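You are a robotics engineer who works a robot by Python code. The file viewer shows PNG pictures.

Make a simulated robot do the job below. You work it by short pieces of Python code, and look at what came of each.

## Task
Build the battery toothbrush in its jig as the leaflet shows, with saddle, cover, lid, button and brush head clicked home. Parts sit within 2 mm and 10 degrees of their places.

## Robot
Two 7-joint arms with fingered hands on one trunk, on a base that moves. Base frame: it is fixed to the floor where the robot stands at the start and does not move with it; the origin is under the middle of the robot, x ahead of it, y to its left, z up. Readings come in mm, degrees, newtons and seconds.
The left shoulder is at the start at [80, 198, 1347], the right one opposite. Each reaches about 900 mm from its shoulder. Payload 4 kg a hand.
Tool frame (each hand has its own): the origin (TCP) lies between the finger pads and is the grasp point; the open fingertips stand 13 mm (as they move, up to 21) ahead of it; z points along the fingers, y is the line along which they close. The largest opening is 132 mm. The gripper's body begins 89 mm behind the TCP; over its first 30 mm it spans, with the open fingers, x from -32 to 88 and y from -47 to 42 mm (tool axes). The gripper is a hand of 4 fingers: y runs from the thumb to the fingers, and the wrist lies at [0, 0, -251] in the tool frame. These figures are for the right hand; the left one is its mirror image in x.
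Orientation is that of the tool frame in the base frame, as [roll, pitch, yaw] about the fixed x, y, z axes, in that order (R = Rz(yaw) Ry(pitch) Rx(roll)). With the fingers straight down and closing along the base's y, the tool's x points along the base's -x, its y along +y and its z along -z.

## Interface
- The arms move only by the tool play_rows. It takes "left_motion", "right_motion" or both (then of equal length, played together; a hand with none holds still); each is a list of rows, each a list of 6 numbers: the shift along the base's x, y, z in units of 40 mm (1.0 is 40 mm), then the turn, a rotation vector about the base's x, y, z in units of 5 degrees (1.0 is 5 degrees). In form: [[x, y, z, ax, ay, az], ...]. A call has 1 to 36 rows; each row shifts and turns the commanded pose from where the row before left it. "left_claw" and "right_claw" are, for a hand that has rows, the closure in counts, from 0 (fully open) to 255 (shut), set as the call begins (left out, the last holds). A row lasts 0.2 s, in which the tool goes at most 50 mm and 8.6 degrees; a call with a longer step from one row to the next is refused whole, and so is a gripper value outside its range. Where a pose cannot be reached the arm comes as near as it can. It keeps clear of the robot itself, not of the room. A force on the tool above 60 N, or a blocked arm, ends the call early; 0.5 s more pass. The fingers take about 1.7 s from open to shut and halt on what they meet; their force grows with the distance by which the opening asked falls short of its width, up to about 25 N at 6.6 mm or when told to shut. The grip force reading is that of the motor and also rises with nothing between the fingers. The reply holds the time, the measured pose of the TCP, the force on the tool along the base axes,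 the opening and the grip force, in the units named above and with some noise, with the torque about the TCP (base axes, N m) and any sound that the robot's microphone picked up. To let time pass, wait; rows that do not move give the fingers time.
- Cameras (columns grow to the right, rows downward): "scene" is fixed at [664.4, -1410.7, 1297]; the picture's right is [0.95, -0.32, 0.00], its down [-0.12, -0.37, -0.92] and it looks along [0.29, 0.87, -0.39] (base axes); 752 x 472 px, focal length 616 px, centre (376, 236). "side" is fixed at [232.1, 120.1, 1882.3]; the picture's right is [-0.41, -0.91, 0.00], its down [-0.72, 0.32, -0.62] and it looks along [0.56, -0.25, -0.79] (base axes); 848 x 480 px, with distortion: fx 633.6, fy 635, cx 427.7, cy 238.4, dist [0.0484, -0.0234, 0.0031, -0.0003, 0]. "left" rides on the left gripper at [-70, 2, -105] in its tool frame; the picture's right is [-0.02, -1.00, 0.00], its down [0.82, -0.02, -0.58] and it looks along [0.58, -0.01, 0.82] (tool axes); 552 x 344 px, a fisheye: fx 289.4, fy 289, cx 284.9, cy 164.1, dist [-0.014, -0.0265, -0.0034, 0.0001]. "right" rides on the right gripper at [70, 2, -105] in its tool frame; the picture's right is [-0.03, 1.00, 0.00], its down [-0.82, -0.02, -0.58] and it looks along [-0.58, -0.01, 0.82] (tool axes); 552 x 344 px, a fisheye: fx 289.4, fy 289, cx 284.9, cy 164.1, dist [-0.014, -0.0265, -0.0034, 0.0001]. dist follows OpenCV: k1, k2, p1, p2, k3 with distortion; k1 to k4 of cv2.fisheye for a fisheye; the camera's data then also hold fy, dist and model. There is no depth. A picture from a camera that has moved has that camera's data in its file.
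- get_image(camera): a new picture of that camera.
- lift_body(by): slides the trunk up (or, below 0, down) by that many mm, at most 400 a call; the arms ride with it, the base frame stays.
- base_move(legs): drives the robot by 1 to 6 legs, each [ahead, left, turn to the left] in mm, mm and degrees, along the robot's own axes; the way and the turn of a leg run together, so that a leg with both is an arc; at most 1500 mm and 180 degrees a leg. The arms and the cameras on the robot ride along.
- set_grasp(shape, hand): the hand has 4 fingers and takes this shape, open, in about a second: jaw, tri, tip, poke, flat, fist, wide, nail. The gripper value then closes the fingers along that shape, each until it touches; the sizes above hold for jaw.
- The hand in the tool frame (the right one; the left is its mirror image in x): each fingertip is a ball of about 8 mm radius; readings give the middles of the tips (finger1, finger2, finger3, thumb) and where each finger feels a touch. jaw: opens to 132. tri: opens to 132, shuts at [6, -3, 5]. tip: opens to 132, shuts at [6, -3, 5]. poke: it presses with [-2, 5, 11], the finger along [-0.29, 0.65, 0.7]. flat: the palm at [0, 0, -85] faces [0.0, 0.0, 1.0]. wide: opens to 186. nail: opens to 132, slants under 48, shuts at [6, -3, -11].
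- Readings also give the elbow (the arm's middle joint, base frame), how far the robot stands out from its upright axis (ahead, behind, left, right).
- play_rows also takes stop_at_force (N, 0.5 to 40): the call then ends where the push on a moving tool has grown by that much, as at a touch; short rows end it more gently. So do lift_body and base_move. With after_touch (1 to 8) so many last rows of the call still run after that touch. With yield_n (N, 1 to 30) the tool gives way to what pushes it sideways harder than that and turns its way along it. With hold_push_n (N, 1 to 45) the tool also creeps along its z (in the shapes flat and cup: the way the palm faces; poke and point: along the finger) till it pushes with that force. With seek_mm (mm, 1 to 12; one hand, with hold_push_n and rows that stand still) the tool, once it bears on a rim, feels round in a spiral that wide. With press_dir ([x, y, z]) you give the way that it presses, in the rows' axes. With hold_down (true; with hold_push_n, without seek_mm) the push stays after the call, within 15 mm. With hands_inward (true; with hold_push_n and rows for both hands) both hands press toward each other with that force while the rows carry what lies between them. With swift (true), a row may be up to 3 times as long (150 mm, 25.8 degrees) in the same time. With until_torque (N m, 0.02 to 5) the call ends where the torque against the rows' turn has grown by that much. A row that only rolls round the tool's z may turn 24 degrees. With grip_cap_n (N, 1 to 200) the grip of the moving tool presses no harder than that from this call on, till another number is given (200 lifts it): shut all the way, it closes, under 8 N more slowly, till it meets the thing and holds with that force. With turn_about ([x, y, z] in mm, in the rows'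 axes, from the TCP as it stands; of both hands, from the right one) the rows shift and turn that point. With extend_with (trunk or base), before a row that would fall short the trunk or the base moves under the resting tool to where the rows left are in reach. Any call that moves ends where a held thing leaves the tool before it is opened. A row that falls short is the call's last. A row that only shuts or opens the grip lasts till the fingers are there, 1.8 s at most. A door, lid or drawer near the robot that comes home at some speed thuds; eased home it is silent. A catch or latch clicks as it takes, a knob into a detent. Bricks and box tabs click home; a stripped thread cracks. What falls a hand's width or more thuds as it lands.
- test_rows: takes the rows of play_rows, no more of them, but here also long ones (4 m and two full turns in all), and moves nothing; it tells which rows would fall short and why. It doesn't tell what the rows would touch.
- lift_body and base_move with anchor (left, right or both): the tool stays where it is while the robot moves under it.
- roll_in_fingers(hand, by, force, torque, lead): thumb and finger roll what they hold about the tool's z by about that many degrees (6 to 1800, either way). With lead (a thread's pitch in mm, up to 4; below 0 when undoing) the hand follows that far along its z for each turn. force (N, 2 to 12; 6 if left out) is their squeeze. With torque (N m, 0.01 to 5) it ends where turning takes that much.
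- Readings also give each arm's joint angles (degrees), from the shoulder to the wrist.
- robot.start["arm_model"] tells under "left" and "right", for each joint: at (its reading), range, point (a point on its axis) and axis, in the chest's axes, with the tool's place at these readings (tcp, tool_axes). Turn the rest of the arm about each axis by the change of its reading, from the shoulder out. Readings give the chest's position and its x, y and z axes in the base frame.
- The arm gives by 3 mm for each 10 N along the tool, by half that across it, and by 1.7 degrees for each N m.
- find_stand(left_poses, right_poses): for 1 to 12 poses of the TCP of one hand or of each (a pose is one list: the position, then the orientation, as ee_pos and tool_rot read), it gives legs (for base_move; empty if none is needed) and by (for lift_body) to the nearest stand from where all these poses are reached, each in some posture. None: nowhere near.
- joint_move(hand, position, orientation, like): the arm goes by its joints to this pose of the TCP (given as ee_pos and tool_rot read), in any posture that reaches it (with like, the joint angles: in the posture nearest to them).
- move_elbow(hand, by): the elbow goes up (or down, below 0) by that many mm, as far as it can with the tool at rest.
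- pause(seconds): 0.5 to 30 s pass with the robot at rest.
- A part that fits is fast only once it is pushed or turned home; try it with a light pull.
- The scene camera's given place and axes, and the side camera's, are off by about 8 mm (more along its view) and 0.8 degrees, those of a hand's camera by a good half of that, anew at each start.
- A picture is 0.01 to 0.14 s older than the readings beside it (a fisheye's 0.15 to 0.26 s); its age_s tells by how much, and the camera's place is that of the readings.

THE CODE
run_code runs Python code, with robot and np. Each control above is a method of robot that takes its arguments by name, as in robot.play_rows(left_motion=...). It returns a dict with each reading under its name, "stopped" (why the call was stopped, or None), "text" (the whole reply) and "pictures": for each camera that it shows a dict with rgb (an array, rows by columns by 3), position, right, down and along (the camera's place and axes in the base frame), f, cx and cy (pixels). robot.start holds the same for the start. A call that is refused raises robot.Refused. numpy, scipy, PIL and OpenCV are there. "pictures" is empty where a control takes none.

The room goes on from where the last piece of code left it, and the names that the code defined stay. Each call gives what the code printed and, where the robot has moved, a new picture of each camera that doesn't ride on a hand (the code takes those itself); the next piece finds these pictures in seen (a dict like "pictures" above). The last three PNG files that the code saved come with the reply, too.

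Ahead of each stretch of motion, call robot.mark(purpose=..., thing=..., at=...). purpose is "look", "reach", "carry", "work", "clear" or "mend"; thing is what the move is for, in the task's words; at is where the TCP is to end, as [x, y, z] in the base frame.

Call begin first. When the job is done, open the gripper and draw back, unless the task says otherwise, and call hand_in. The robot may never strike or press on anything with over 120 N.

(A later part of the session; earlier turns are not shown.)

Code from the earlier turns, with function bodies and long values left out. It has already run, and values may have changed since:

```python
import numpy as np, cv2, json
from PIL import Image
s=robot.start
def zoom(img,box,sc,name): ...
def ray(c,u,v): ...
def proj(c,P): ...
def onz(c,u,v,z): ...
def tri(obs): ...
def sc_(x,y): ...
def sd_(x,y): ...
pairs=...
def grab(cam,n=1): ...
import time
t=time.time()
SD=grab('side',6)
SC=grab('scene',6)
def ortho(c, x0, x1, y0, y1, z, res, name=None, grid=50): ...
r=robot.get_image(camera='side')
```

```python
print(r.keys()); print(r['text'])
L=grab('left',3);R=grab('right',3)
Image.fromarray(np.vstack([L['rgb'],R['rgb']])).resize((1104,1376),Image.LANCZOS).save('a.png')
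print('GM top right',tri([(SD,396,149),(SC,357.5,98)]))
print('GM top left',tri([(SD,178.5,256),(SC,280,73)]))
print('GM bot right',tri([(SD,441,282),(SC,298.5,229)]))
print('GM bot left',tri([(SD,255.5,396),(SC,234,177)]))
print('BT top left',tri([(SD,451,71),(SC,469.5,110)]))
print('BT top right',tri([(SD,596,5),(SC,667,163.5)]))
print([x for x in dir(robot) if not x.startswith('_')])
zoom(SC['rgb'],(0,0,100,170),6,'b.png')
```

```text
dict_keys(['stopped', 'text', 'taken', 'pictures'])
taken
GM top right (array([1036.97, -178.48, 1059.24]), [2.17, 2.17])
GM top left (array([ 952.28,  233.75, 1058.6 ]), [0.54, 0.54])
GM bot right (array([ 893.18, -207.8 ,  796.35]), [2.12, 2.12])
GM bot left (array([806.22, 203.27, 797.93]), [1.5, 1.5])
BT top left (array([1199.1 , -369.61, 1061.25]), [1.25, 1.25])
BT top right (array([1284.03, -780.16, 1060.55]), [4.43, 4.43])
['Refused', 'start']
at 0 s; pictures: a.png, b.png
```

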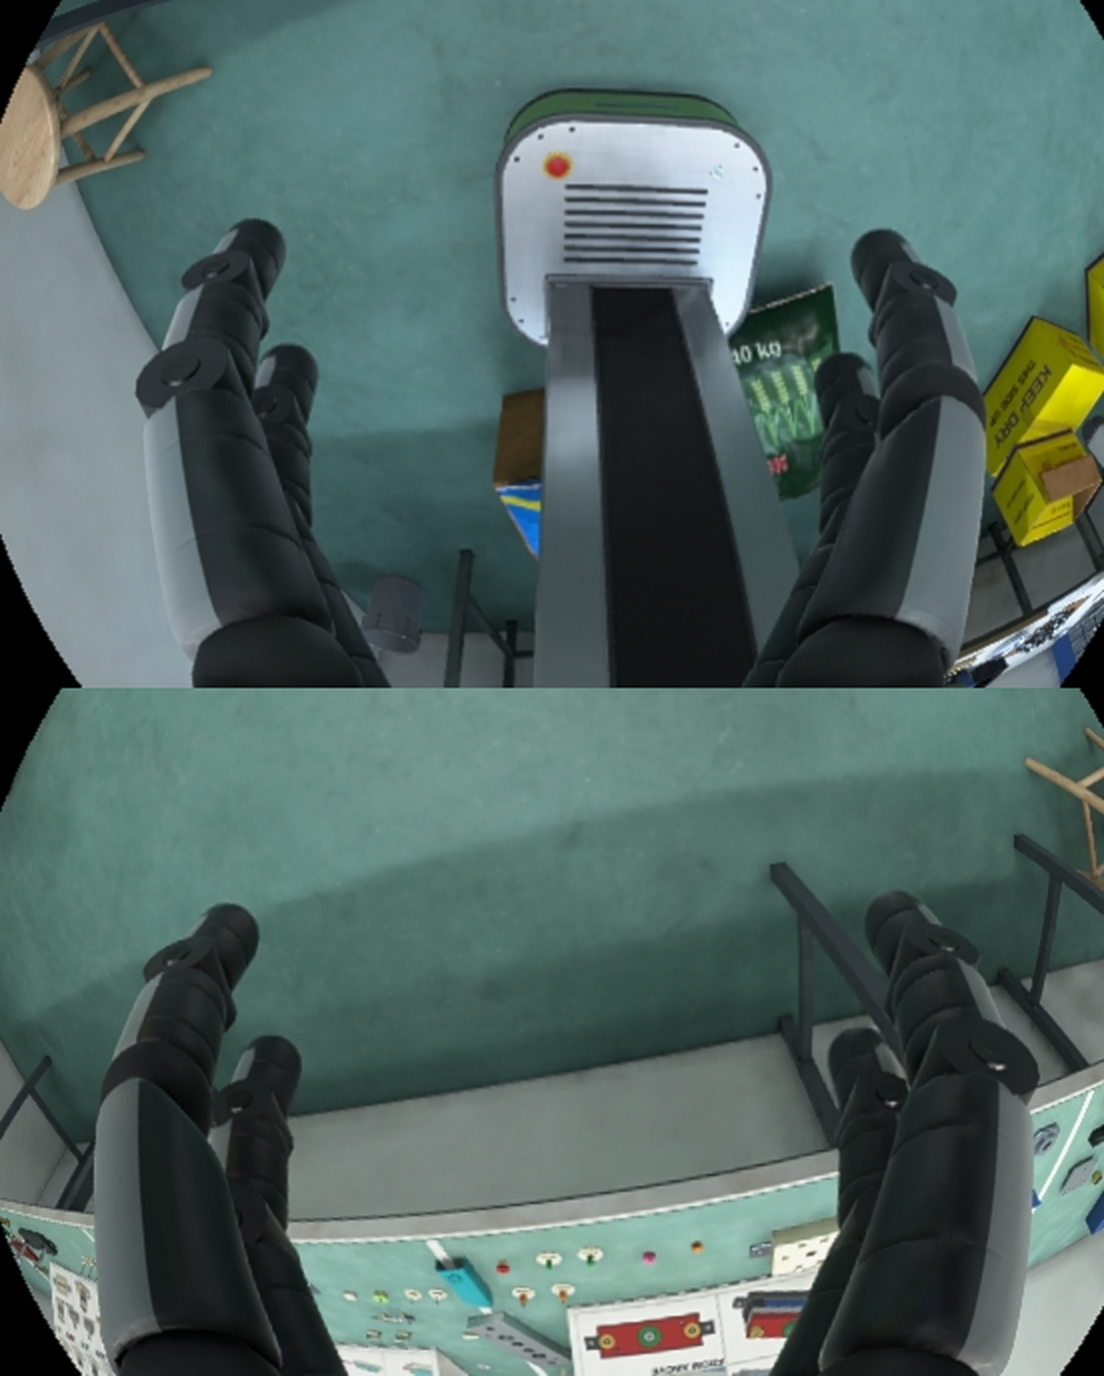

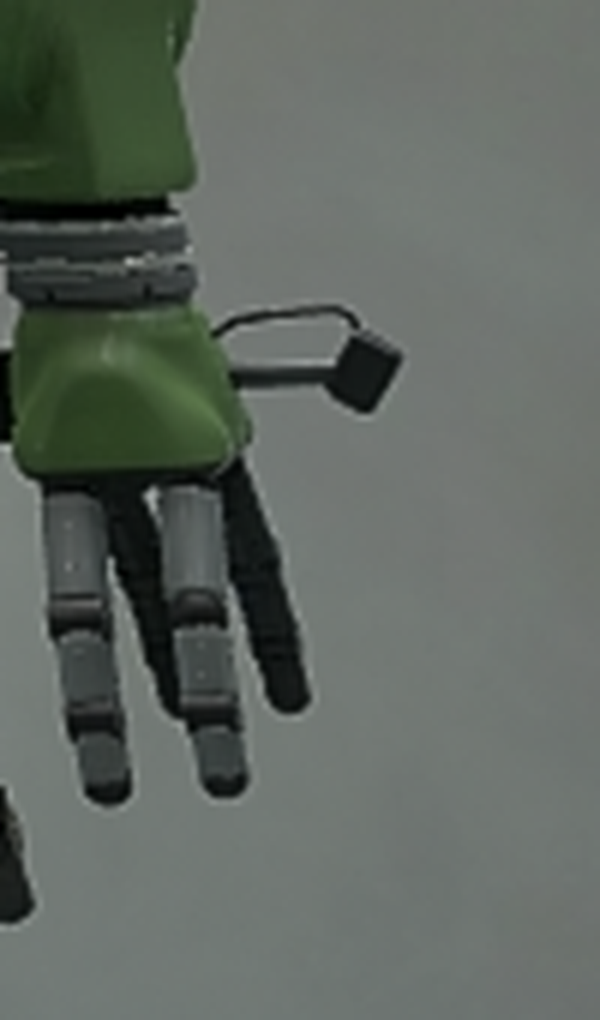

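```python
from scipy.spatial.transform import Rotation as Rot
TH=np.radians(12.0)
U=np.array([np.cos(TH),np.sin(TH),0]);V=np.array([-np.sin(TH),np.cos(TH),0]);Z=np.array([0,0,1.])
RB=np.stack([U,V,Z],1)
def toB(p): return np.array(p,float)@RB
def toW(p): return np.array(p,float)@RB.T
for n,(c,u,v) in {'leg1':(SC,216,425),'leg2':(SC,166,325),'leg3':(SD,679,297),'stool a':(SC,110,335),'stool b':(SC,72,311),'stool c':(SC,180,305),
  'R leg':(R,778/2,(868-688)/2),'R leg back':(R,787/2,(1020-688)/2),'R leg2':(R,1018/2,(838-688)/2)}.items():
    print(n,toB(onz(c,u,v,0)))
print('edge',[toB(onz(SD,u,v,795)) for u,v in [(300,478),(531,313),(750,168)]])
for n,p in dict(housing=(935,338),motor=(1017,290),rotor=(835,290),can=(825,365),pcb=(1110,160),lid=(1125,-40),white=(1120,-340),cover=(840,-318),button=(762,-77),ring=(778,-123),pinA=(868,-355),pinB=(874,-387),green=(885,-430),shaft=(945,-435),c1=(1008,-436),c2=(1018,-484),jig=(920,-640),link=(1009,-817),bat1=(1083,-798),bat2=(1100,-872),saddle=(1141,-843),head=(913,-880)).items():
    print(n,toB([*p,795]).round(0))
AM=s['arm_model']
def fk(hand,q,chest_p,chest_R):
    m=AM[hand];pts=[np.array(p,float) for p in m['point']];ax=[np.array(a,float) for a in m['axis']]
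    tcp=np.array(m['tcp'],float);Rt=np.array(m['tool_axes']).T
    for i in range(7):
        Ri=Rot.from_rotvec(ax[i]/np.linalg.norm(ax[i])*np.radians(q[i]-m['at'][i])).as_matrix()
        for j in range(i+1,7):
            pts[j]=pts[i]+Ri@(pts[j]-pts[i]);ax[j]=Ri@ax[j]
        tcp=pts[i]+Ri@(tcp-pts[i]);Rt=Ri@Rt
    return np.array([chest_p+chest_R@p for p in pts+[tcp]]),chest_R@Rt
print(fk('left',s['left_joint angles'],np.array(s['chest position']),np.array(s['chest axes']).T))
def orthoB(c,u0,u1,v0,v1,z,res,name=None,grid=10,lab=None):
    xs=np.arange(u1,u0,-res);ys=np.arange(v1,v0,-res)
    X,Y=np.meshgrid(xs,ys,indexing='ij')
    uv=proj(c,toW(np.stack([X.ravel(),Y.ravel(),np.full(X.size,z)],1))).reshape(X.shape+(2,)).astype(np.float32)
    im=cv2.remap(c['rgb'],uv[...,0],uv[...,1],cv2.INTER_CUBIC)
    if grid:
        ov=im.copy();T=[]
        for x in np.arange(np.ceil(u0/grid)*grid,u1,grid):
            r=int(round((u1-x)/res));cv2.line(ov,(0,r),(im.shape[1],r),(255,255,0),1);T.append((str(int(x)),(2,r-2)))
        for y in np.arange(np.ceil(v0/grid)*grid,v1,grid):
            r=int(round((v1-y)/res));cv2.line(ov,(r,0),(r,im.shape[0]),(255,255,0),1);T.append((str(int(y)),(r+2,12)))
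        im=cv2.addWeighted(ov,0.25,im,0.75,0)
        for t,p in T: cv2.putText(im,t,p,0,0.4,(255,0,0),1)
    if name: Image.fromarray(im).save(name)
    return im
orthoB(SD,820,1160,-20,260,800,0.33,'a.png',20);
```

```text
leg1 [710.77  63.56   0.  ]
leg2 [718.79 751.77   0.  ]
leg3 [  709.97 -1357.1     -0.  ]
stool a [512.73 787.04   0.  ]
stool b [ 406.99 1065.99    0.  ]
stool c [808.98 887.3    0.  ]
R leg [710.32  87.79   0.  ]
R leg back [1118.15   92.65    0.  ]
R leg2 [711.58 783.87   0.  ]
edge [array([655.62,  37.08, 795.  ]), array([ 663.8 , -488.64,  795.  ]), array([  657.21, -1172.85,   795.  ])]
housing [985. 136. 795.]
motor [1055.   72.  795.]
rotor [877. 110. 795.]
can [883. 185. 795.]
pcb [1119.  -74.  795.]
lid [1092. -273.  795.]
white [1025. -565.  795.]
cover [ 756. -486.  795.]
button [ 729. -234.  795.]
ring [ 735. -282.  795.]
pinA [ 775. -528.  795.]
pinB [ 774. -560.  795.]
green [ 776. -605.  795.]
shaft [ 834. -622.  795.]
c1 [ 895. -636.  795.]
c2 [ 895. -685.  795.]
jig [ 767. -817.  795.]
link [  817. -1009.   795.]
bat1 [  893. -1006.   795.]
bat2 [  895. -1082.   795.]
saddle [  941. -1062.   795.]
head [  710. -1051.   795.]
(array([[  79.58,  196.39, 1447.26],
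       [  79.6 ,  196.4 , 1347.26],
       [ -44.15,  231.88, 1239.23],
       [  94.72,  192.06, 1146.31],
       [ 193.86,  163.69, 1160.24],
       [ 369.93,  113.12, 1257.73],
       [ 369.9 ,  113.12, 1187.73],
       [ 369.65,  113.21, 1006.33]]), array([[-1., -0., -0.],
       [-0.,  1.,  0.],
       [ 0.,  0., -1.]]))
at 0 s; pictures: a.png
```

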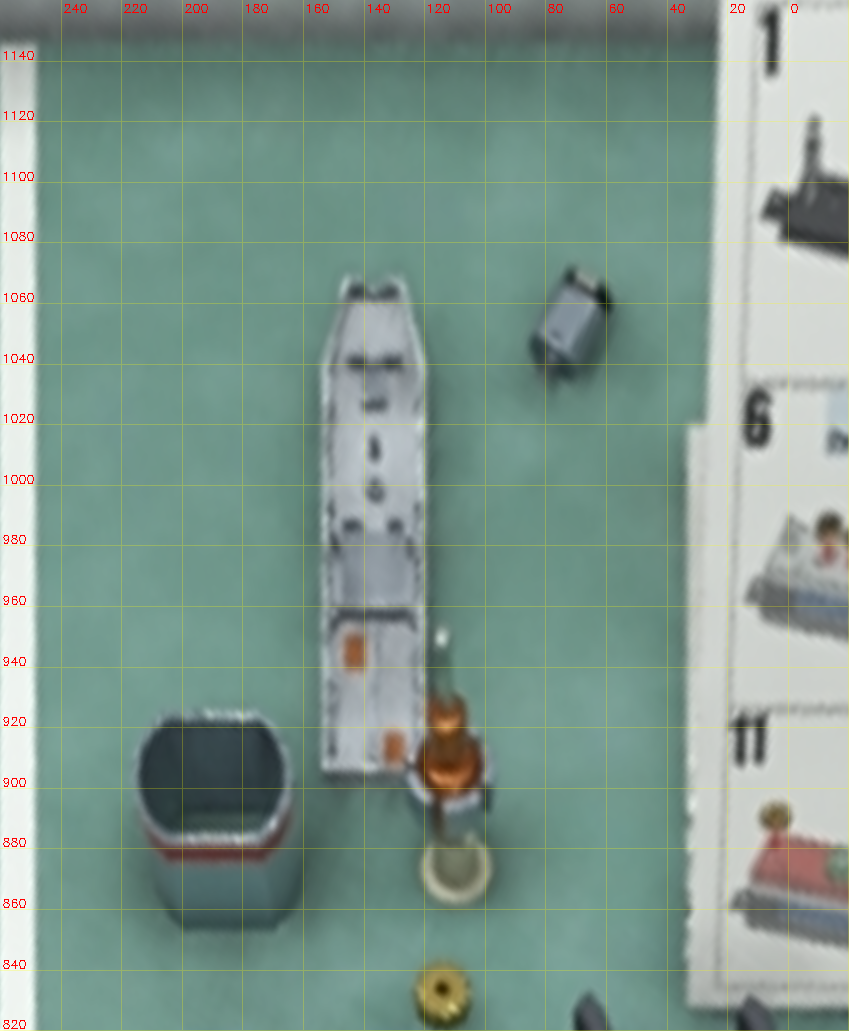

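```python
def grab(cam,n=1):
    ps=[robot.get_image(camera=cam)['pictures'][cam] for i in range(n)]
    p=dict(ps[-1]); p['rgbf']=np.mean([q['rgb'].astype(np.float32) for q in ps],0); p['rgb']=np.clip(p['rgbf']+0.5,0,255).astype(np.uint8)
    P=np.array([q['position'] for q in ps]);p['position']=P.mean(0);p['psd']=P.std(0)
    Rm=Rot.from_matrix([np.stack([q['right'],q['down'],q['along']],1) for q in ps]);m=Rm.mean()
    p['rsd']=np.degrees((Rm*m.inv()).as_rotvec().std(0))
    M=m.as_matrix();p['right'],p['down'],p['along']=M[:,0],M[:,1],M[:,2];p['cam']=cam
    return p
t=time.time();L=grab('left',10);R=grab('right',10);print(time.time()-t)
def Rtool(rpy): return Rot.from_euler('xyz',rpy,degrees=True).as_matrix()
out=[]
for h,c in (('left',L),('right',R)):
    print(h,c['position'],c['psd'],c['rsd'])
    Rt=Rtool(s[h+'_tool_rot']);p=np.array(s[h+'_ee_pos'])
    print(Rt.T@(c['position']-p),Rt.T@c['right'],Rt.T@c['down'],Rt.T@c['along'])
    im=cv2.resize(c['rgb'],None,fx=3,fy=3,interpolation=cv2.INTER_CUBIC)
    for tp in s[h+'_fingertips']:
        P=p+Rt@np.array(tp);d=P-c['position'];d/=np.linalg.norm(d);a=np.cross(d,[0,0,1]);a/=np.linalg.norm(a);b=np.cross(d,a)
        for k in np.linspace(0,6.28,30):
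            q=proj(c,P+8*(a*np.cos(k)+b*np.sin(k)))[0]*3+1
            cv2.circle(im,(int(q[0]),int(q[1])),1,(255,0,0),-1)
    out.append(im[250:700])
Image.fromarray(np.vstack(out)).save('a.png')
```

```text
14.195856809616089
left [ 441.2  114.5 1111.5] [0. 0. 0.] [0. 0. 0.]
[ -70.32    0.08 -105.92] [-0.02 -1.   -0.  ] [ 0.82 -0.02 -0.58] [ 0.58 -0.02  0.82]
right [ 265.2 -196.1 1109.8] [0. 0. 0.] [0. 0. 0.]
[  68.82    1.9  -103.82] [-0.03  1.    0.  ] [-0.82 -0.02 -0.58] [-0.58 -0.01  0.82]
at 0 s; pictures: a.png
```

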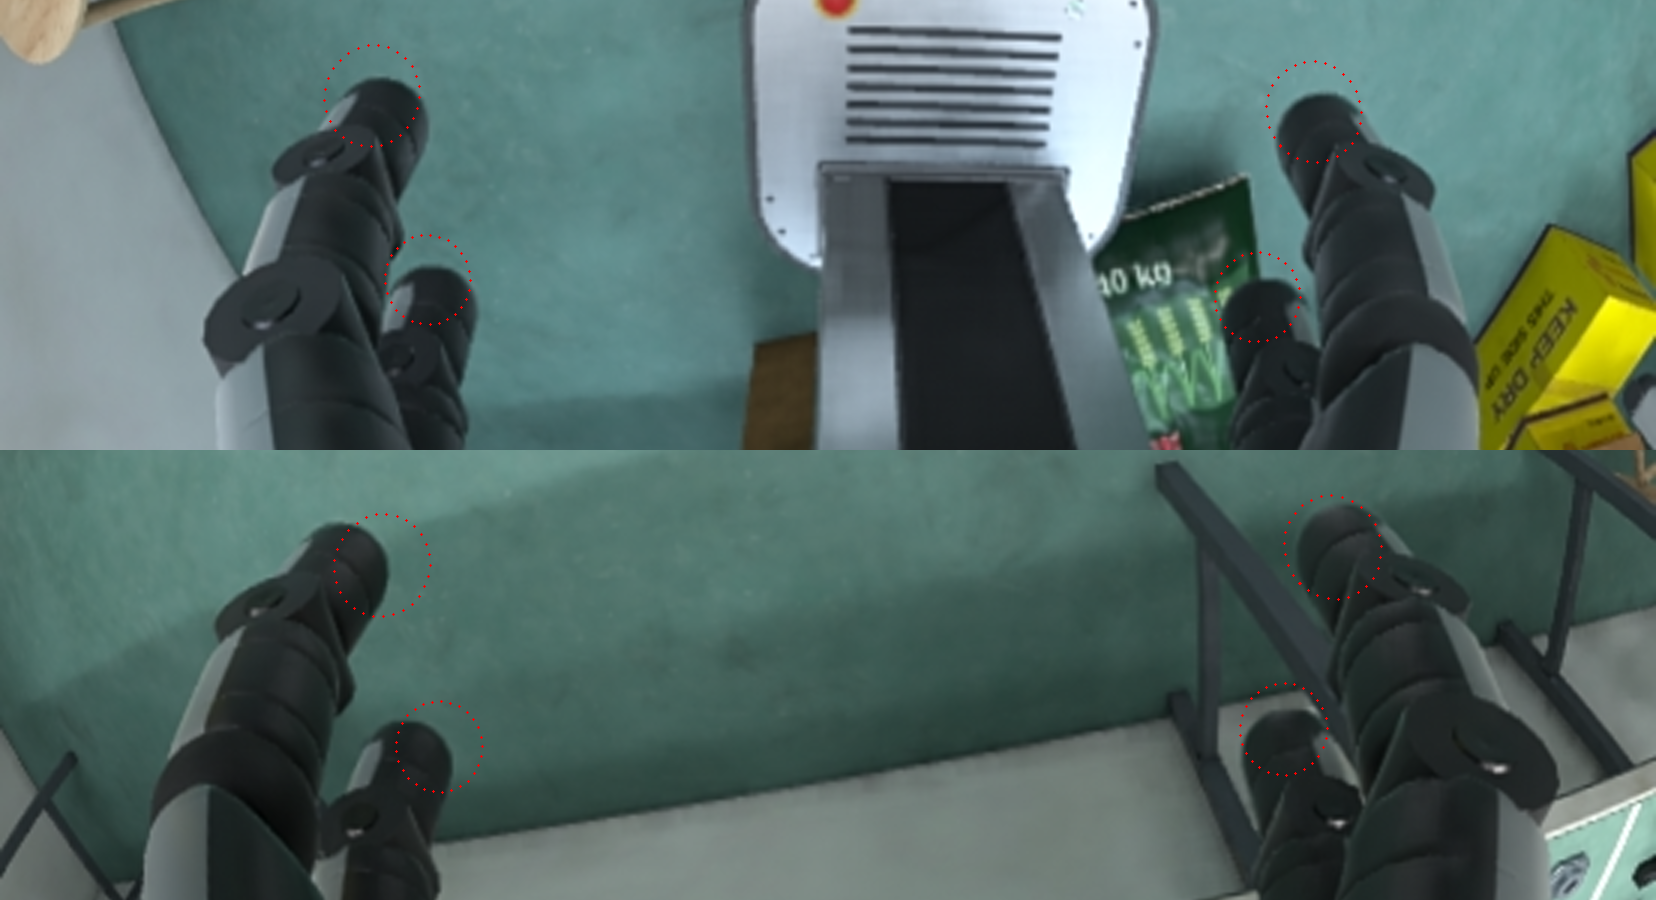

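```python
from scipy.optimize import least_squares
from scipy.ndimage import map_coordinates
def camR(c): return np.stack([c['right'],c['down'],c['along']],1)
# nominal mounts (tool frame)
MOUNT={}
for h,c,p0 in (('left',L,[-70,2,-105]),('right',R,[70,2,-105])):
    Rt=np.diag([-1.,1,-1]); MOUNT[h]=(np.array(p0,float),Rt.T@camR(c))
def unproj(c,uv):
    uv=np.atleast_2d(uv).astype(float);x=(uv[:,0]-c['cx'])/c['f'];y=(uv[:,1]-c['cy'])/c['fy'];k=c['dist'];rd=np.hypot(x,y)+1e-12;th=rd.copy()
    for i in range(12):
        th-=(th*(1+k[0]*th**2+k[1]*th**4+k[2]*th**6+k[3]*th**8)-rd)/(1+3*k[0]*th**2+5*k[1]*th**4+7*k[2]*th**6+9*k[3]*th**8)
    return np.stack([x/rd*np.sin(th),y/rd*np.sin(th),np.cos(th)],1)
def tipedge(c,cen,a0,a1,rad=16):
    g=c['rgbf'][...,1];pts=[]
    for a in np.radians(np.linspace(a0,a1,15)):
        rs=np.arange(rad-7,rad+7,0.1);xs=cen[0]+rs*np.sin(a);ys=cen[1]-rs*np.cos(a)
        pr=map_coordinates(g,[ys,xs],order=3);d=np.gradient(pr);i=np.argmax(d);pts.append((xs[i],ys[i]))
    return np.array(pts)
def px(x,y,off): return ((x-1)/3,(y-off+250-1)/3)
TIPS={'left':[((380,125),-40,95,[-18,74,5]),((432,312),-40,95,[18,74,5]),((1322,142),-95,40,[-18,-74,5]),((1266,322),-90,30,[18,-74,5])],
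      'right':[((340,570),-40,95,[18,-74,5]),((407,765),-40,95,[-18,-74,5]),((1345,550),-95,40,[18,74,5]),((1287,752),-95,20,[-18,74,5])]}
TIPOBS={};out=[];DELTA={}
for h,c in (('left',L),('right',R)):
    TIPOBS[h]=[];im=cv2.resize(c['rgb'],None,fx=3,fy=3,interpolation=cv2.INTER_CUBIC)
    for cen,a0,a1,P in TIPS[h]:
        e=tipedge(c,px(*cen,0 if h=='left' else 450),a0,a1,15.5);TIPOBS[h].append((unproj(c,e),np.array(P,float)))
        for q in e: cv2.circle(im,(int(q[0]*3+1),int(q[1]*3+1)),1,(255,255,0),-1)
    def tipres(h,x,rad=8):
        p0,R0=MOUNT[h];pc=p0+R0@x[:3];Rc=R0@Rot.from_rotvec(np.radians(x[3:6])).as_matrix();o=[]
        for d,P in TIPOBS[h]:
            w=d@Rc.T;o.append(np.linalg.norm(np.cross(w,P-pc),axis=1)-rad)
        return np.concatenate(o)
    f=lambda x:np.concatenate([tipres(h,x)/0.6,x[:3]/6,x[3:6]/0.45])
    o=least_squares(f,np.zeros(6),loss='soft_l1');DELTA[h]=o.x
    print(h,o.x,tipres(h,o.x).std(),'tool shift',MOUNT[h][1]@o.x[:3]);print(tipres(h,o.x).reshape(4,-1).round(1))
    out.append(im[250:700])
Image.fromarray(np.vstack(out)).save('a.png')
```

```text
left [ 0.87 -3.45 -0.72  0.51 -0.    0.23] 0.39257230998416803 tool shift [-3.25 -0.79  1.42]
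[[ 0.2  0.3  0.2  0.1  0.1  0.2  0.   0.  -0.   0.1  0.1 -0.   0.   0.1  0.1]
 [ 0.2 -0.  -0.1 -0.3 -0.6 -0.5 -0.3 -0.1  0.   0.1  0.1  0.2  0.1  0.2  0.3]
 [-0.  -0.  -0.  -0.   0.1  0.1  0.1  0.1  0.1  0.1  0.   0.2  0.4  0.3  0.2]
 [ 2.7  0.2  0.1  0.2  0.3  0.2 -0.2 -0.2 -0.3 -0.4 -0.4 -0.4 -0.1  0.1  0.1]]
right [ 2.15 -2.17  9.17  0.29  0.12 -0.39] 0.23558721138265545 tool shift [-3.57  2.06  8.74]
[[ 0.3  0.4  0.4  0.3  0.4  0.1  0.1  0.1  0.1 -0.   0.1  0.  -0.  -0.2 -0.2]
 [-0.2 -0.2 -0.2 -0.4 -0.5 -0.4 -0.2  0.   0.  -0.1  0.1  0.1  0.4  0.4  0.4]
 [-0.3 -0.1 -0.1 -0.  -0.   0.2  0.3  0.1 -0.1  0.2  0.1  0.2  0.2  0.   0.1]
 [ 0.3  0.2  0.2  0.2  0.2  0.2  0.  -0.1 -0.   0.  -0.3 -0.5 -0.5 -0.4 -0.1]]
at 0 s; pictures: a.png
```

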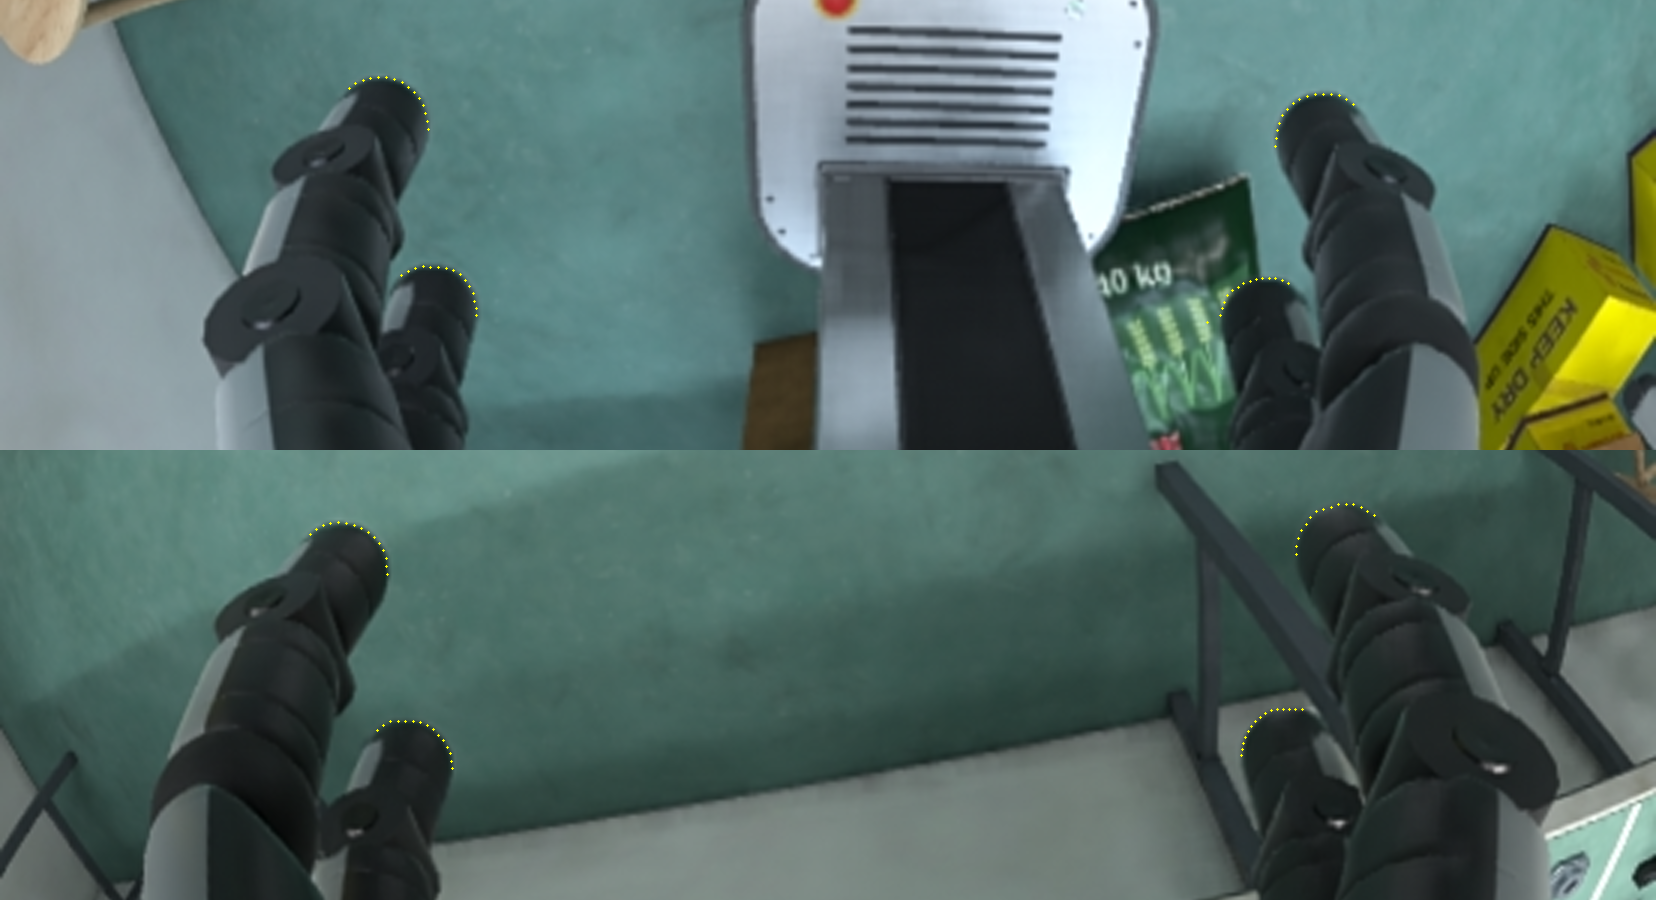

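```python
from scipy.spatial.transform import Slerp
from scipy.ndimage import gaussian_filter1d
import pickle,os
LOG=[];PICS={}
def cal(c):
    c=dict(c);x=DELTA[c['cam']];R0=camR(c);Rc=R0@Rot.from_rotvec(np.radians(x[3:6])).as_matrix()
    c['position']=c['position']+R0@x[:3];c['right'],c['down'],c['along']=Rc[:,0],Rc[:,1],Rc[:,2];return c
def toolof(c):
    p0,R0=MOUNT[c['cam']];Rt=camR(c)@R0.T;return c['position']-Rt@p0,Rt
def pose(h):
    p,Rt=toolof(grab(h,1));return toB(p),RB.T@Rt
def RD(yaw,tilt=0,tdir=0):
    # tool pointing down, tool x along bench angle yaw; tilt: fingers lean toward bench direction tdir
    a=np.radians(yaw);x=np.array([np.cos(a),np.sin(a),0]);z=np.array([0,0,-1.]);M=np.stack([x,np.cross(z,x),z],1)
    t=np.radians(tdir);ax=np.cross(z,[np.cos(t),np.sin(t),0])
    return Rot.from_rotvec(ax*np.radians(tilt)).as_matrix()@M
def ypr(M):
    return np.array([np.degrees(np.arctan2(M[1,0],M[0,0])),np.degrees(np.arcsin(M[0,2])),np.degrees(np.arcsin(M[1,2]))])
def dense(p0,R0,wps,v,w,rnd):
    P=[np.array(p0,float)];Q=[Rot.from_matrix(R0)]
    for p,M in wps:
        P.append(np.array(p,float) if p is not None else P[-1]);Q.append(Rot.from_matrix(M) if M is not None else Q[-1])
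    T=[0]
    for i in range(1,len(P)):
        T.append(T[-1]+max(np.linalg.norm(P[i]-P[i-1])/v,np.degrees((Q[i]*Q[i-1].inv()).magnitude())/w,1e-3))
    return np.array(P),Q,np.array(T)
def mkrows(p0,R0,wps,v=36,w=7,n=None,rnd=1.0):
    P,Q,T=dense(p0,R0,wps,v,w,rnd);tot=T[-1]
    nmin=int(np.ceil(tot+(2 if tot>2.5 else 1 if tot>0.6 else 0)))
    n=max(n or 0,nmin,1)
    k=np.arange(n)+0.5;wt=np.minimum(1,np.minimum(k,n-k)/2.0);sv=np.concatenate([[0],np.cumsum(wt)]);sv=sv/sv[-1]*tot
    sl=Slerp(T,Rot.concatenate(Q));sv=np.clip(sv,0,tot)
    pp=np.stack([np.interp(sv,T,P[:,i]) for i in range(3)],1);qq=sl(sv)
    if len(P)>2 and n>4 and rnd>0:
        p2=pp.copy();p2[1:-1]=(pp[:-2]+2*pp[1:-1]+pp[2:])/4;lin=np.stack([np.interp((sv[:-2]+2*sv[1:-1]+sv[2:])/4,T,P[:,i]) for i in range(3)],1)
        pp[1:-1]+=rnd*(p2[1:-1]-lin)
    rows=[]
    for i in range(n):
        rows.append([*(toW(pp[i+1]-pp[i])/40),*(toW(np.degrees((qq[i+1]*qq[i].inv()).as_rotvec()))/5)])
    return [[float(x) for x in r] for r in rows]
LAST=s
def rep(r,hs=('left','right'),tips=False):
    global LAST;LAST=r;LOG.append({k:v for k,v in r.items() if k!='pictures'})
    known=('time','left_','right_','trunk travel','robot x','stands out','chest ')
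    extra=[l for l in r['text'].split('\n') if not l.startswith(known)]
    print('t',r.get('time'),'stopped',r['stopped'],extra)
    for h in hs:
        p,M=pose(h)
        print(' ',h,'B',p.round(2),'yaw/tu/tv',ypr(M).round(2),'F',toB(r[h+'_ft_force']).round(1),'T',toB(r[h+'_ft_torque']).round(2),'w',r[h+'_width'],'g',r[h+'_grip_force'],'q',np.round(r[h+'_joint angles']).astype(int))
        if tips: print('   tips',r[h+'_fingertips'])
        for k in r:
            if k.startswith(h) and k[len(h)+1:] not in('ee_pos','tool_rot','ft_force','ft_torque','width','grip_force','shape','fingertips','joint angles','elbow'): print('   ',k,r[k])
    return r
def plan(left=None,right=None,v=36,w=7,n=None,hold=0,rnd=1.0):
    W={h:x for h,x in (('left',left),('right',right)) if x is not None};cur={h:pose(h) for h in W}
    n=max(len(mkrows(*cur[h],W[h],v,w,n,rnd)) for h in W)
    return {h+'_motion':mkrows(*cur[h],W[h],v,w,n,rnd)+[[0.]*6]*hold for h in W}
def go(left=None,right=None,v=36,w=7,n=None,hold=0,rnd=1.0,tips=False,**kw):
    a=plan(left,right,v,w,n,hold,rnd)
    return rep(robot.play_rows(**a,**kw),[k[:-7] for k in a],tips)
def test(left=None,right=None,**kw):
    r=robot.test_rows(**plan(left,right,**kw));print(r['text']);return r
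def mark(purpose,thing,at): robot.mark(purpose=purpose,thing=thing,at=[round(float(x),1) for x in toW(at)])
def base():
    c=np.array(LAST['chest position']);a=np.array(LAST['chest axes'])[0];return toB(c),np.degrees(np.arctan2(a[1],a[0]))-12
def leg(u,v,hd=0):
    c,h=base();d=np.array([u-c[0],v-c[1]]);th=np.radians(hd-h);a=np.radians(h)+th/2
    l=np.array([[np.cos(a),np.sin(a)],[-np.sin(a),np.cos(a)]])@d/np.sinc(th/2/np.pi);return [float(l[0]),float(l[1]),float(hd-h)]
def shot(h,name,n=4):
    c=grab(h,n);PICS[name]=c;return cal(c)
def show(c,name='a.png',sc=2.5,box=None,flip=False,gain=1,gamma=1):
    im=c['rgb'];x0,y0,x1,y1=box or (0,0,im.shape[1],im.shape[0])
    im=cv2.resize(c['rgbf'][y0:y1,x0:x1],None,fx=sc,fy=sc,interpolation=cv2.INTER_CUBIC)
    im=(np.clip(im*gain/255,0,1)**gamma*255).astype(np.uint8)
    if flip: im=im[::-1,::-1]
    Image.fromarray(im).save(name);return im
print(pose('left'),pose('right'),base(),leg(400,420))
p=onz(SC,160,141,795);print('rods base',toB(p));o,d=ray(SC,167,101);k=np.linalg.norm((p-o)[:2])/np.linalg.norm(d[:2]);print('top',toB(o+k*d))
p=onz(SC,232,137,795);print('sample',toB(p));o,d=ray(SC,232,83);k=np.linalg.norm((p-o)[:2])/np.linalg.norm(d[:2]);print('top',toB(o+k*d))
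def PW(p,M): return [*map(float,toW(p)),*map(float,Rot.from_matrix(RB@M).as_euler('xyz',degrees=True))]
print(robot.find_stand(right_poses=[PW([1052,72,803],RD(155)),PW([1000,120,930],RD(155))])['text'])
```

```text
(array([ 386.48,   32.86, 1006.5 ]), array([[-0.98,  0.21, -0.  ],
       [ 0.21,  0.98,  0.  ],
       [ 0.  ,  0.  , -1.  ]])) (array([ 286.69, -263.46, 1004.8 ]), array([[-0.98,  0.21,  0.  ],
       [ 0.21,  0.98, -0.  ],
       [ 0.  , -0.  , -1.  ]])) (array([   0.32,   -1.4 , 1347.1 ]), np.float64(-12.0)) [354.09279968809307, 461.7095830128922, 12.0]
rods base [754.2  541.71 795.  ]
top [791.47 534.16 922.62]
sample [974.21 474.06 795.  ]
top [989.31 469.32 972.17]
legs: [[525.0, 525.0, 0.0]]
by: 0.0
at 0 s; pictures: scene, side
```

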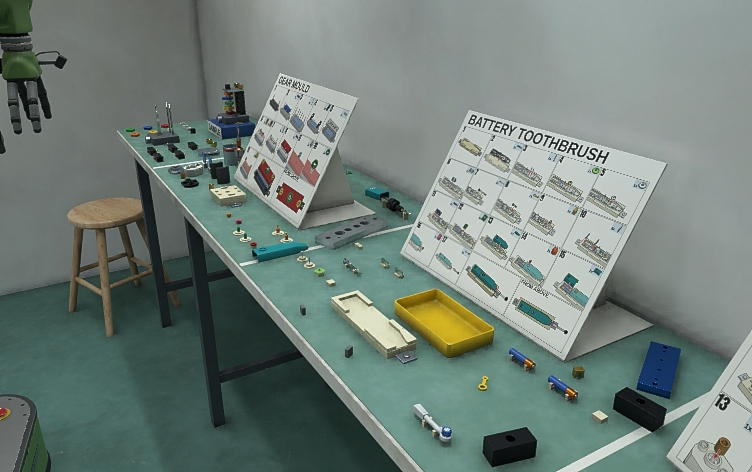

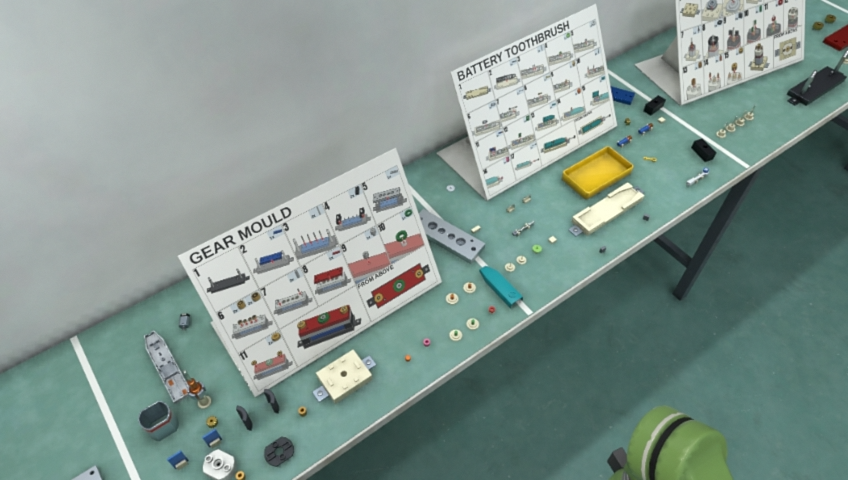

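```python
mark('reach','motor',[724,192,1005])
r=rep(robot.base_move(legs=[leg(390,390)]));print(base(),r['robot x, y, heading'],r['stands out'])
print(toB(r['left_ee_pos']),toB(r['right_ee_pos']))
c=shot('right','R0');show(c,'a.png',2,flip=True);c=shot('left','L0');
```

```text
t 3.4 stopped None []
  left B [ 752.57  503.24 1007.33] yaw/tu/tv [-179.55   -0.03    0.09] F [-0.1 -0.3  0.5] T [0.03 0.01 0.01] w 131.8 g 0.1 q [ -16  -50   95   73  106  164 -148]
  right B [ 718.56  192.87 1005.12] yaw/tu/tv [-179.66   -0.06    0.1 ] F [-0.6  0.2  0.8] T [-0.01  0.02  0.01] w 131.8 g 0.1 q [  0 -63  94  87 106 164  16]
(array([ 384.16,  386.06, 1346.2 ]), np.float64(0.43931517131945874)) [296.0, 458.4, 12.5] [465.0, 275.0, 299.0, 282.0]
[ 752.66  502.19 1007.  ] [ 717.7   192.49 1005.9 ]
at 3 s; pictures: scene, side, a.png
```

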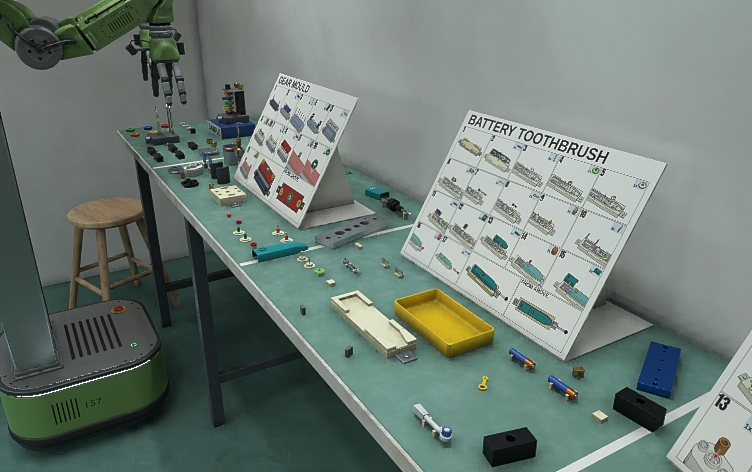

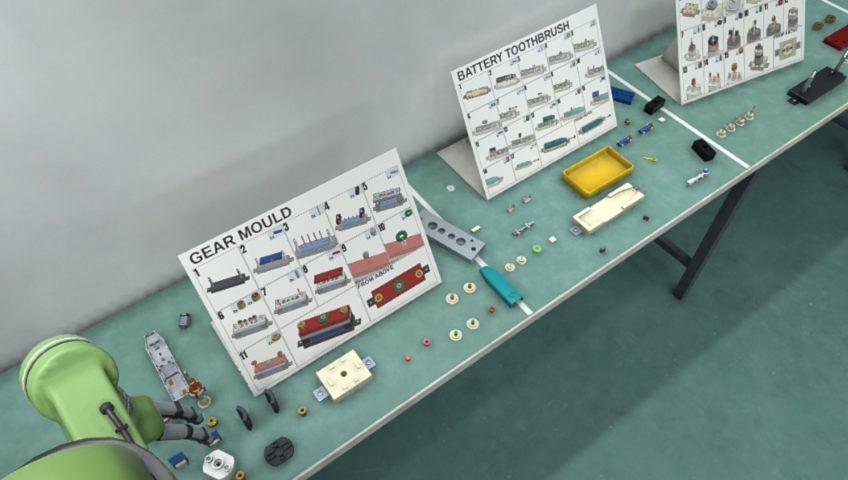

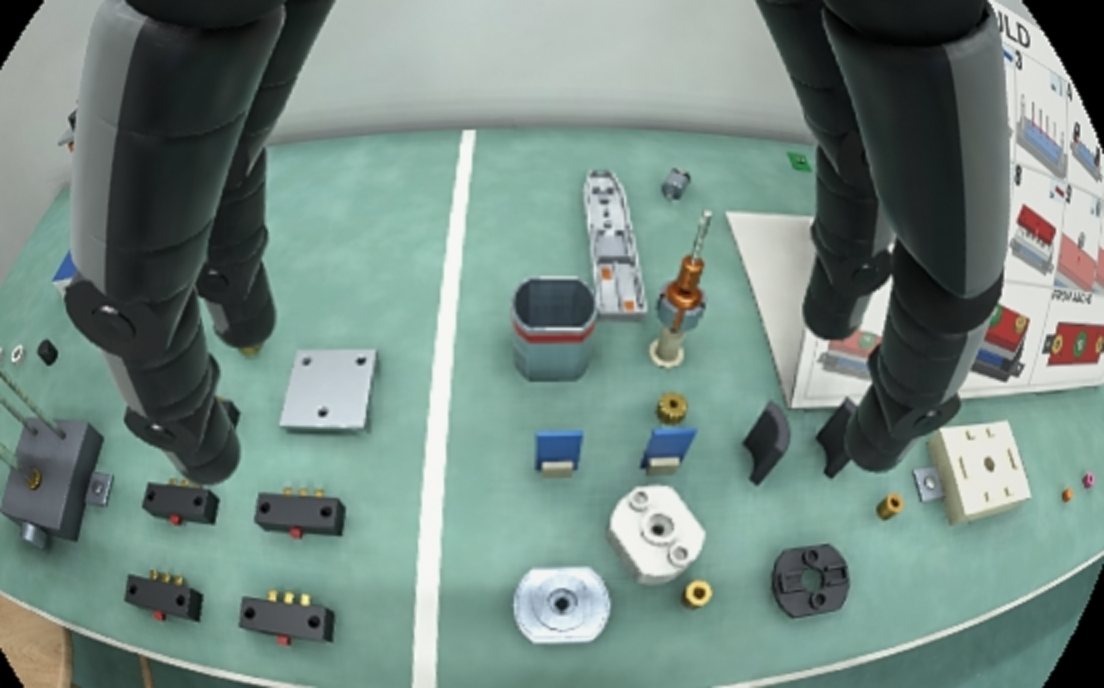

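```python
mark('reach','motor',[970,145,885])
lw=[([765,503,1007],RD(270)),([765,503,1007],RD(360))]
rw=[([900,160,975],RD(180)),([970,145,885],RD(180))]
test(left=lw,right=rw,w=8.2)
```

```text
every row is in reach
left fingertips at the last pose, as now bent (base frame): [[642.0, 577.0, 1001.0], [677.0, 584.0, 1001.0], [646.0, 729.0, 1001.0], [611.0, 722.0, 1001.0]]
right fingertips at the last pose, as now bent (base frame): [[885.0, 413.0, 881.0], [920.0, 420.0, 881.0], [951.0, 275.0, 882.0], [916.0, 268.0, 881.0]]
at 3 s; pictures: scene, side
```

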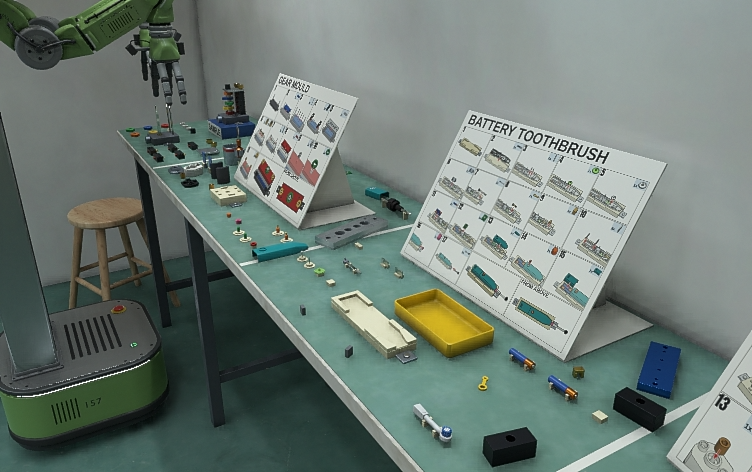

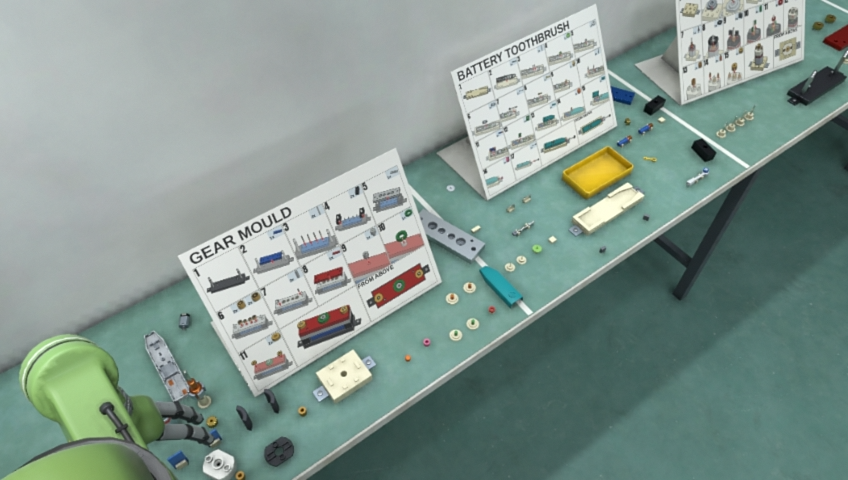

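```python
mark('reach','motor',[970,145,885])
go(left=[([760,503,1007],RD(270))],right=[([890,162,978],RD(180))],w=8.2)
shot('left','L1');shot('right','R1')
go(left=[([765,503,1007],RD(360))],right=[([945,150,950],RD(180)),([970,145,885],RD(180))],w=8.2)
shot('left','L2');c=shot('right','R2',6);show(c,'a.png',2.5,flip=True)
show(cal(PICS['R1']),'b.png',2,flip=True);
```

```text
t 7.1 stopped None ["left joints allow a turn about the tool's z of: [110.0, -230.0]", "right joints allow a turn about the tool's z of: [160.0, -210.0]"]
  left B [ 761.25  503.17 1005.91] yaw/tu/tv [-89.95  -0.     0.16] F [ 0.4  0.3 -0.6] T [ 0.    0.   -0.03] w 131.8 g 0.1 q [-16 -47  94  72 105 165 -60]
    left joints allow a turn about the tool's z of [110.0, -230.0]
  right B [889.29 163.17 980.18] yaw/tu/tv [179.92  -0.02  -0.17] F [-0.9  0.1 -0.3] T [ 0.    0.01 -0.02] w 131.8 g 0.0 q [  4 -12  74  53 116 152  22]
    right joints allow a turn about the tool's z of [160.0, -210.0]
t 10.1 stopped None ["left joints allow a turn about the tool's z of: [200.0, -140.0]", "right joints allow a turn about the tool's z of: [130.0, -220.0]"]
  left B [ 764.6   503.09 1008.05] yaw/tu/tv [-0.09  0.2   0.11] F [ 0.9 -1.   0.1] T [ 0.02 -0.   -0.03] w 131.8 g 0.1 q [-16 -47  93  72 104 165  30]
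    left joints allow a turn about the tool's z of [200.0, -140.0]
  right B [971.24 143.43 883.3 ] yaw/tu/tv [179.96  -0.09  -0.16] F [-0.2  0.1  0.3] T [-0.01  0.    0.  ] w 131.8 g 0.0 q [  6  15  38  48 136 126  41]
    right joints allow a turn about the tool's z of [130.0, -220.0]
at 10 s; pictures: scene, side, a.png, b.png
```

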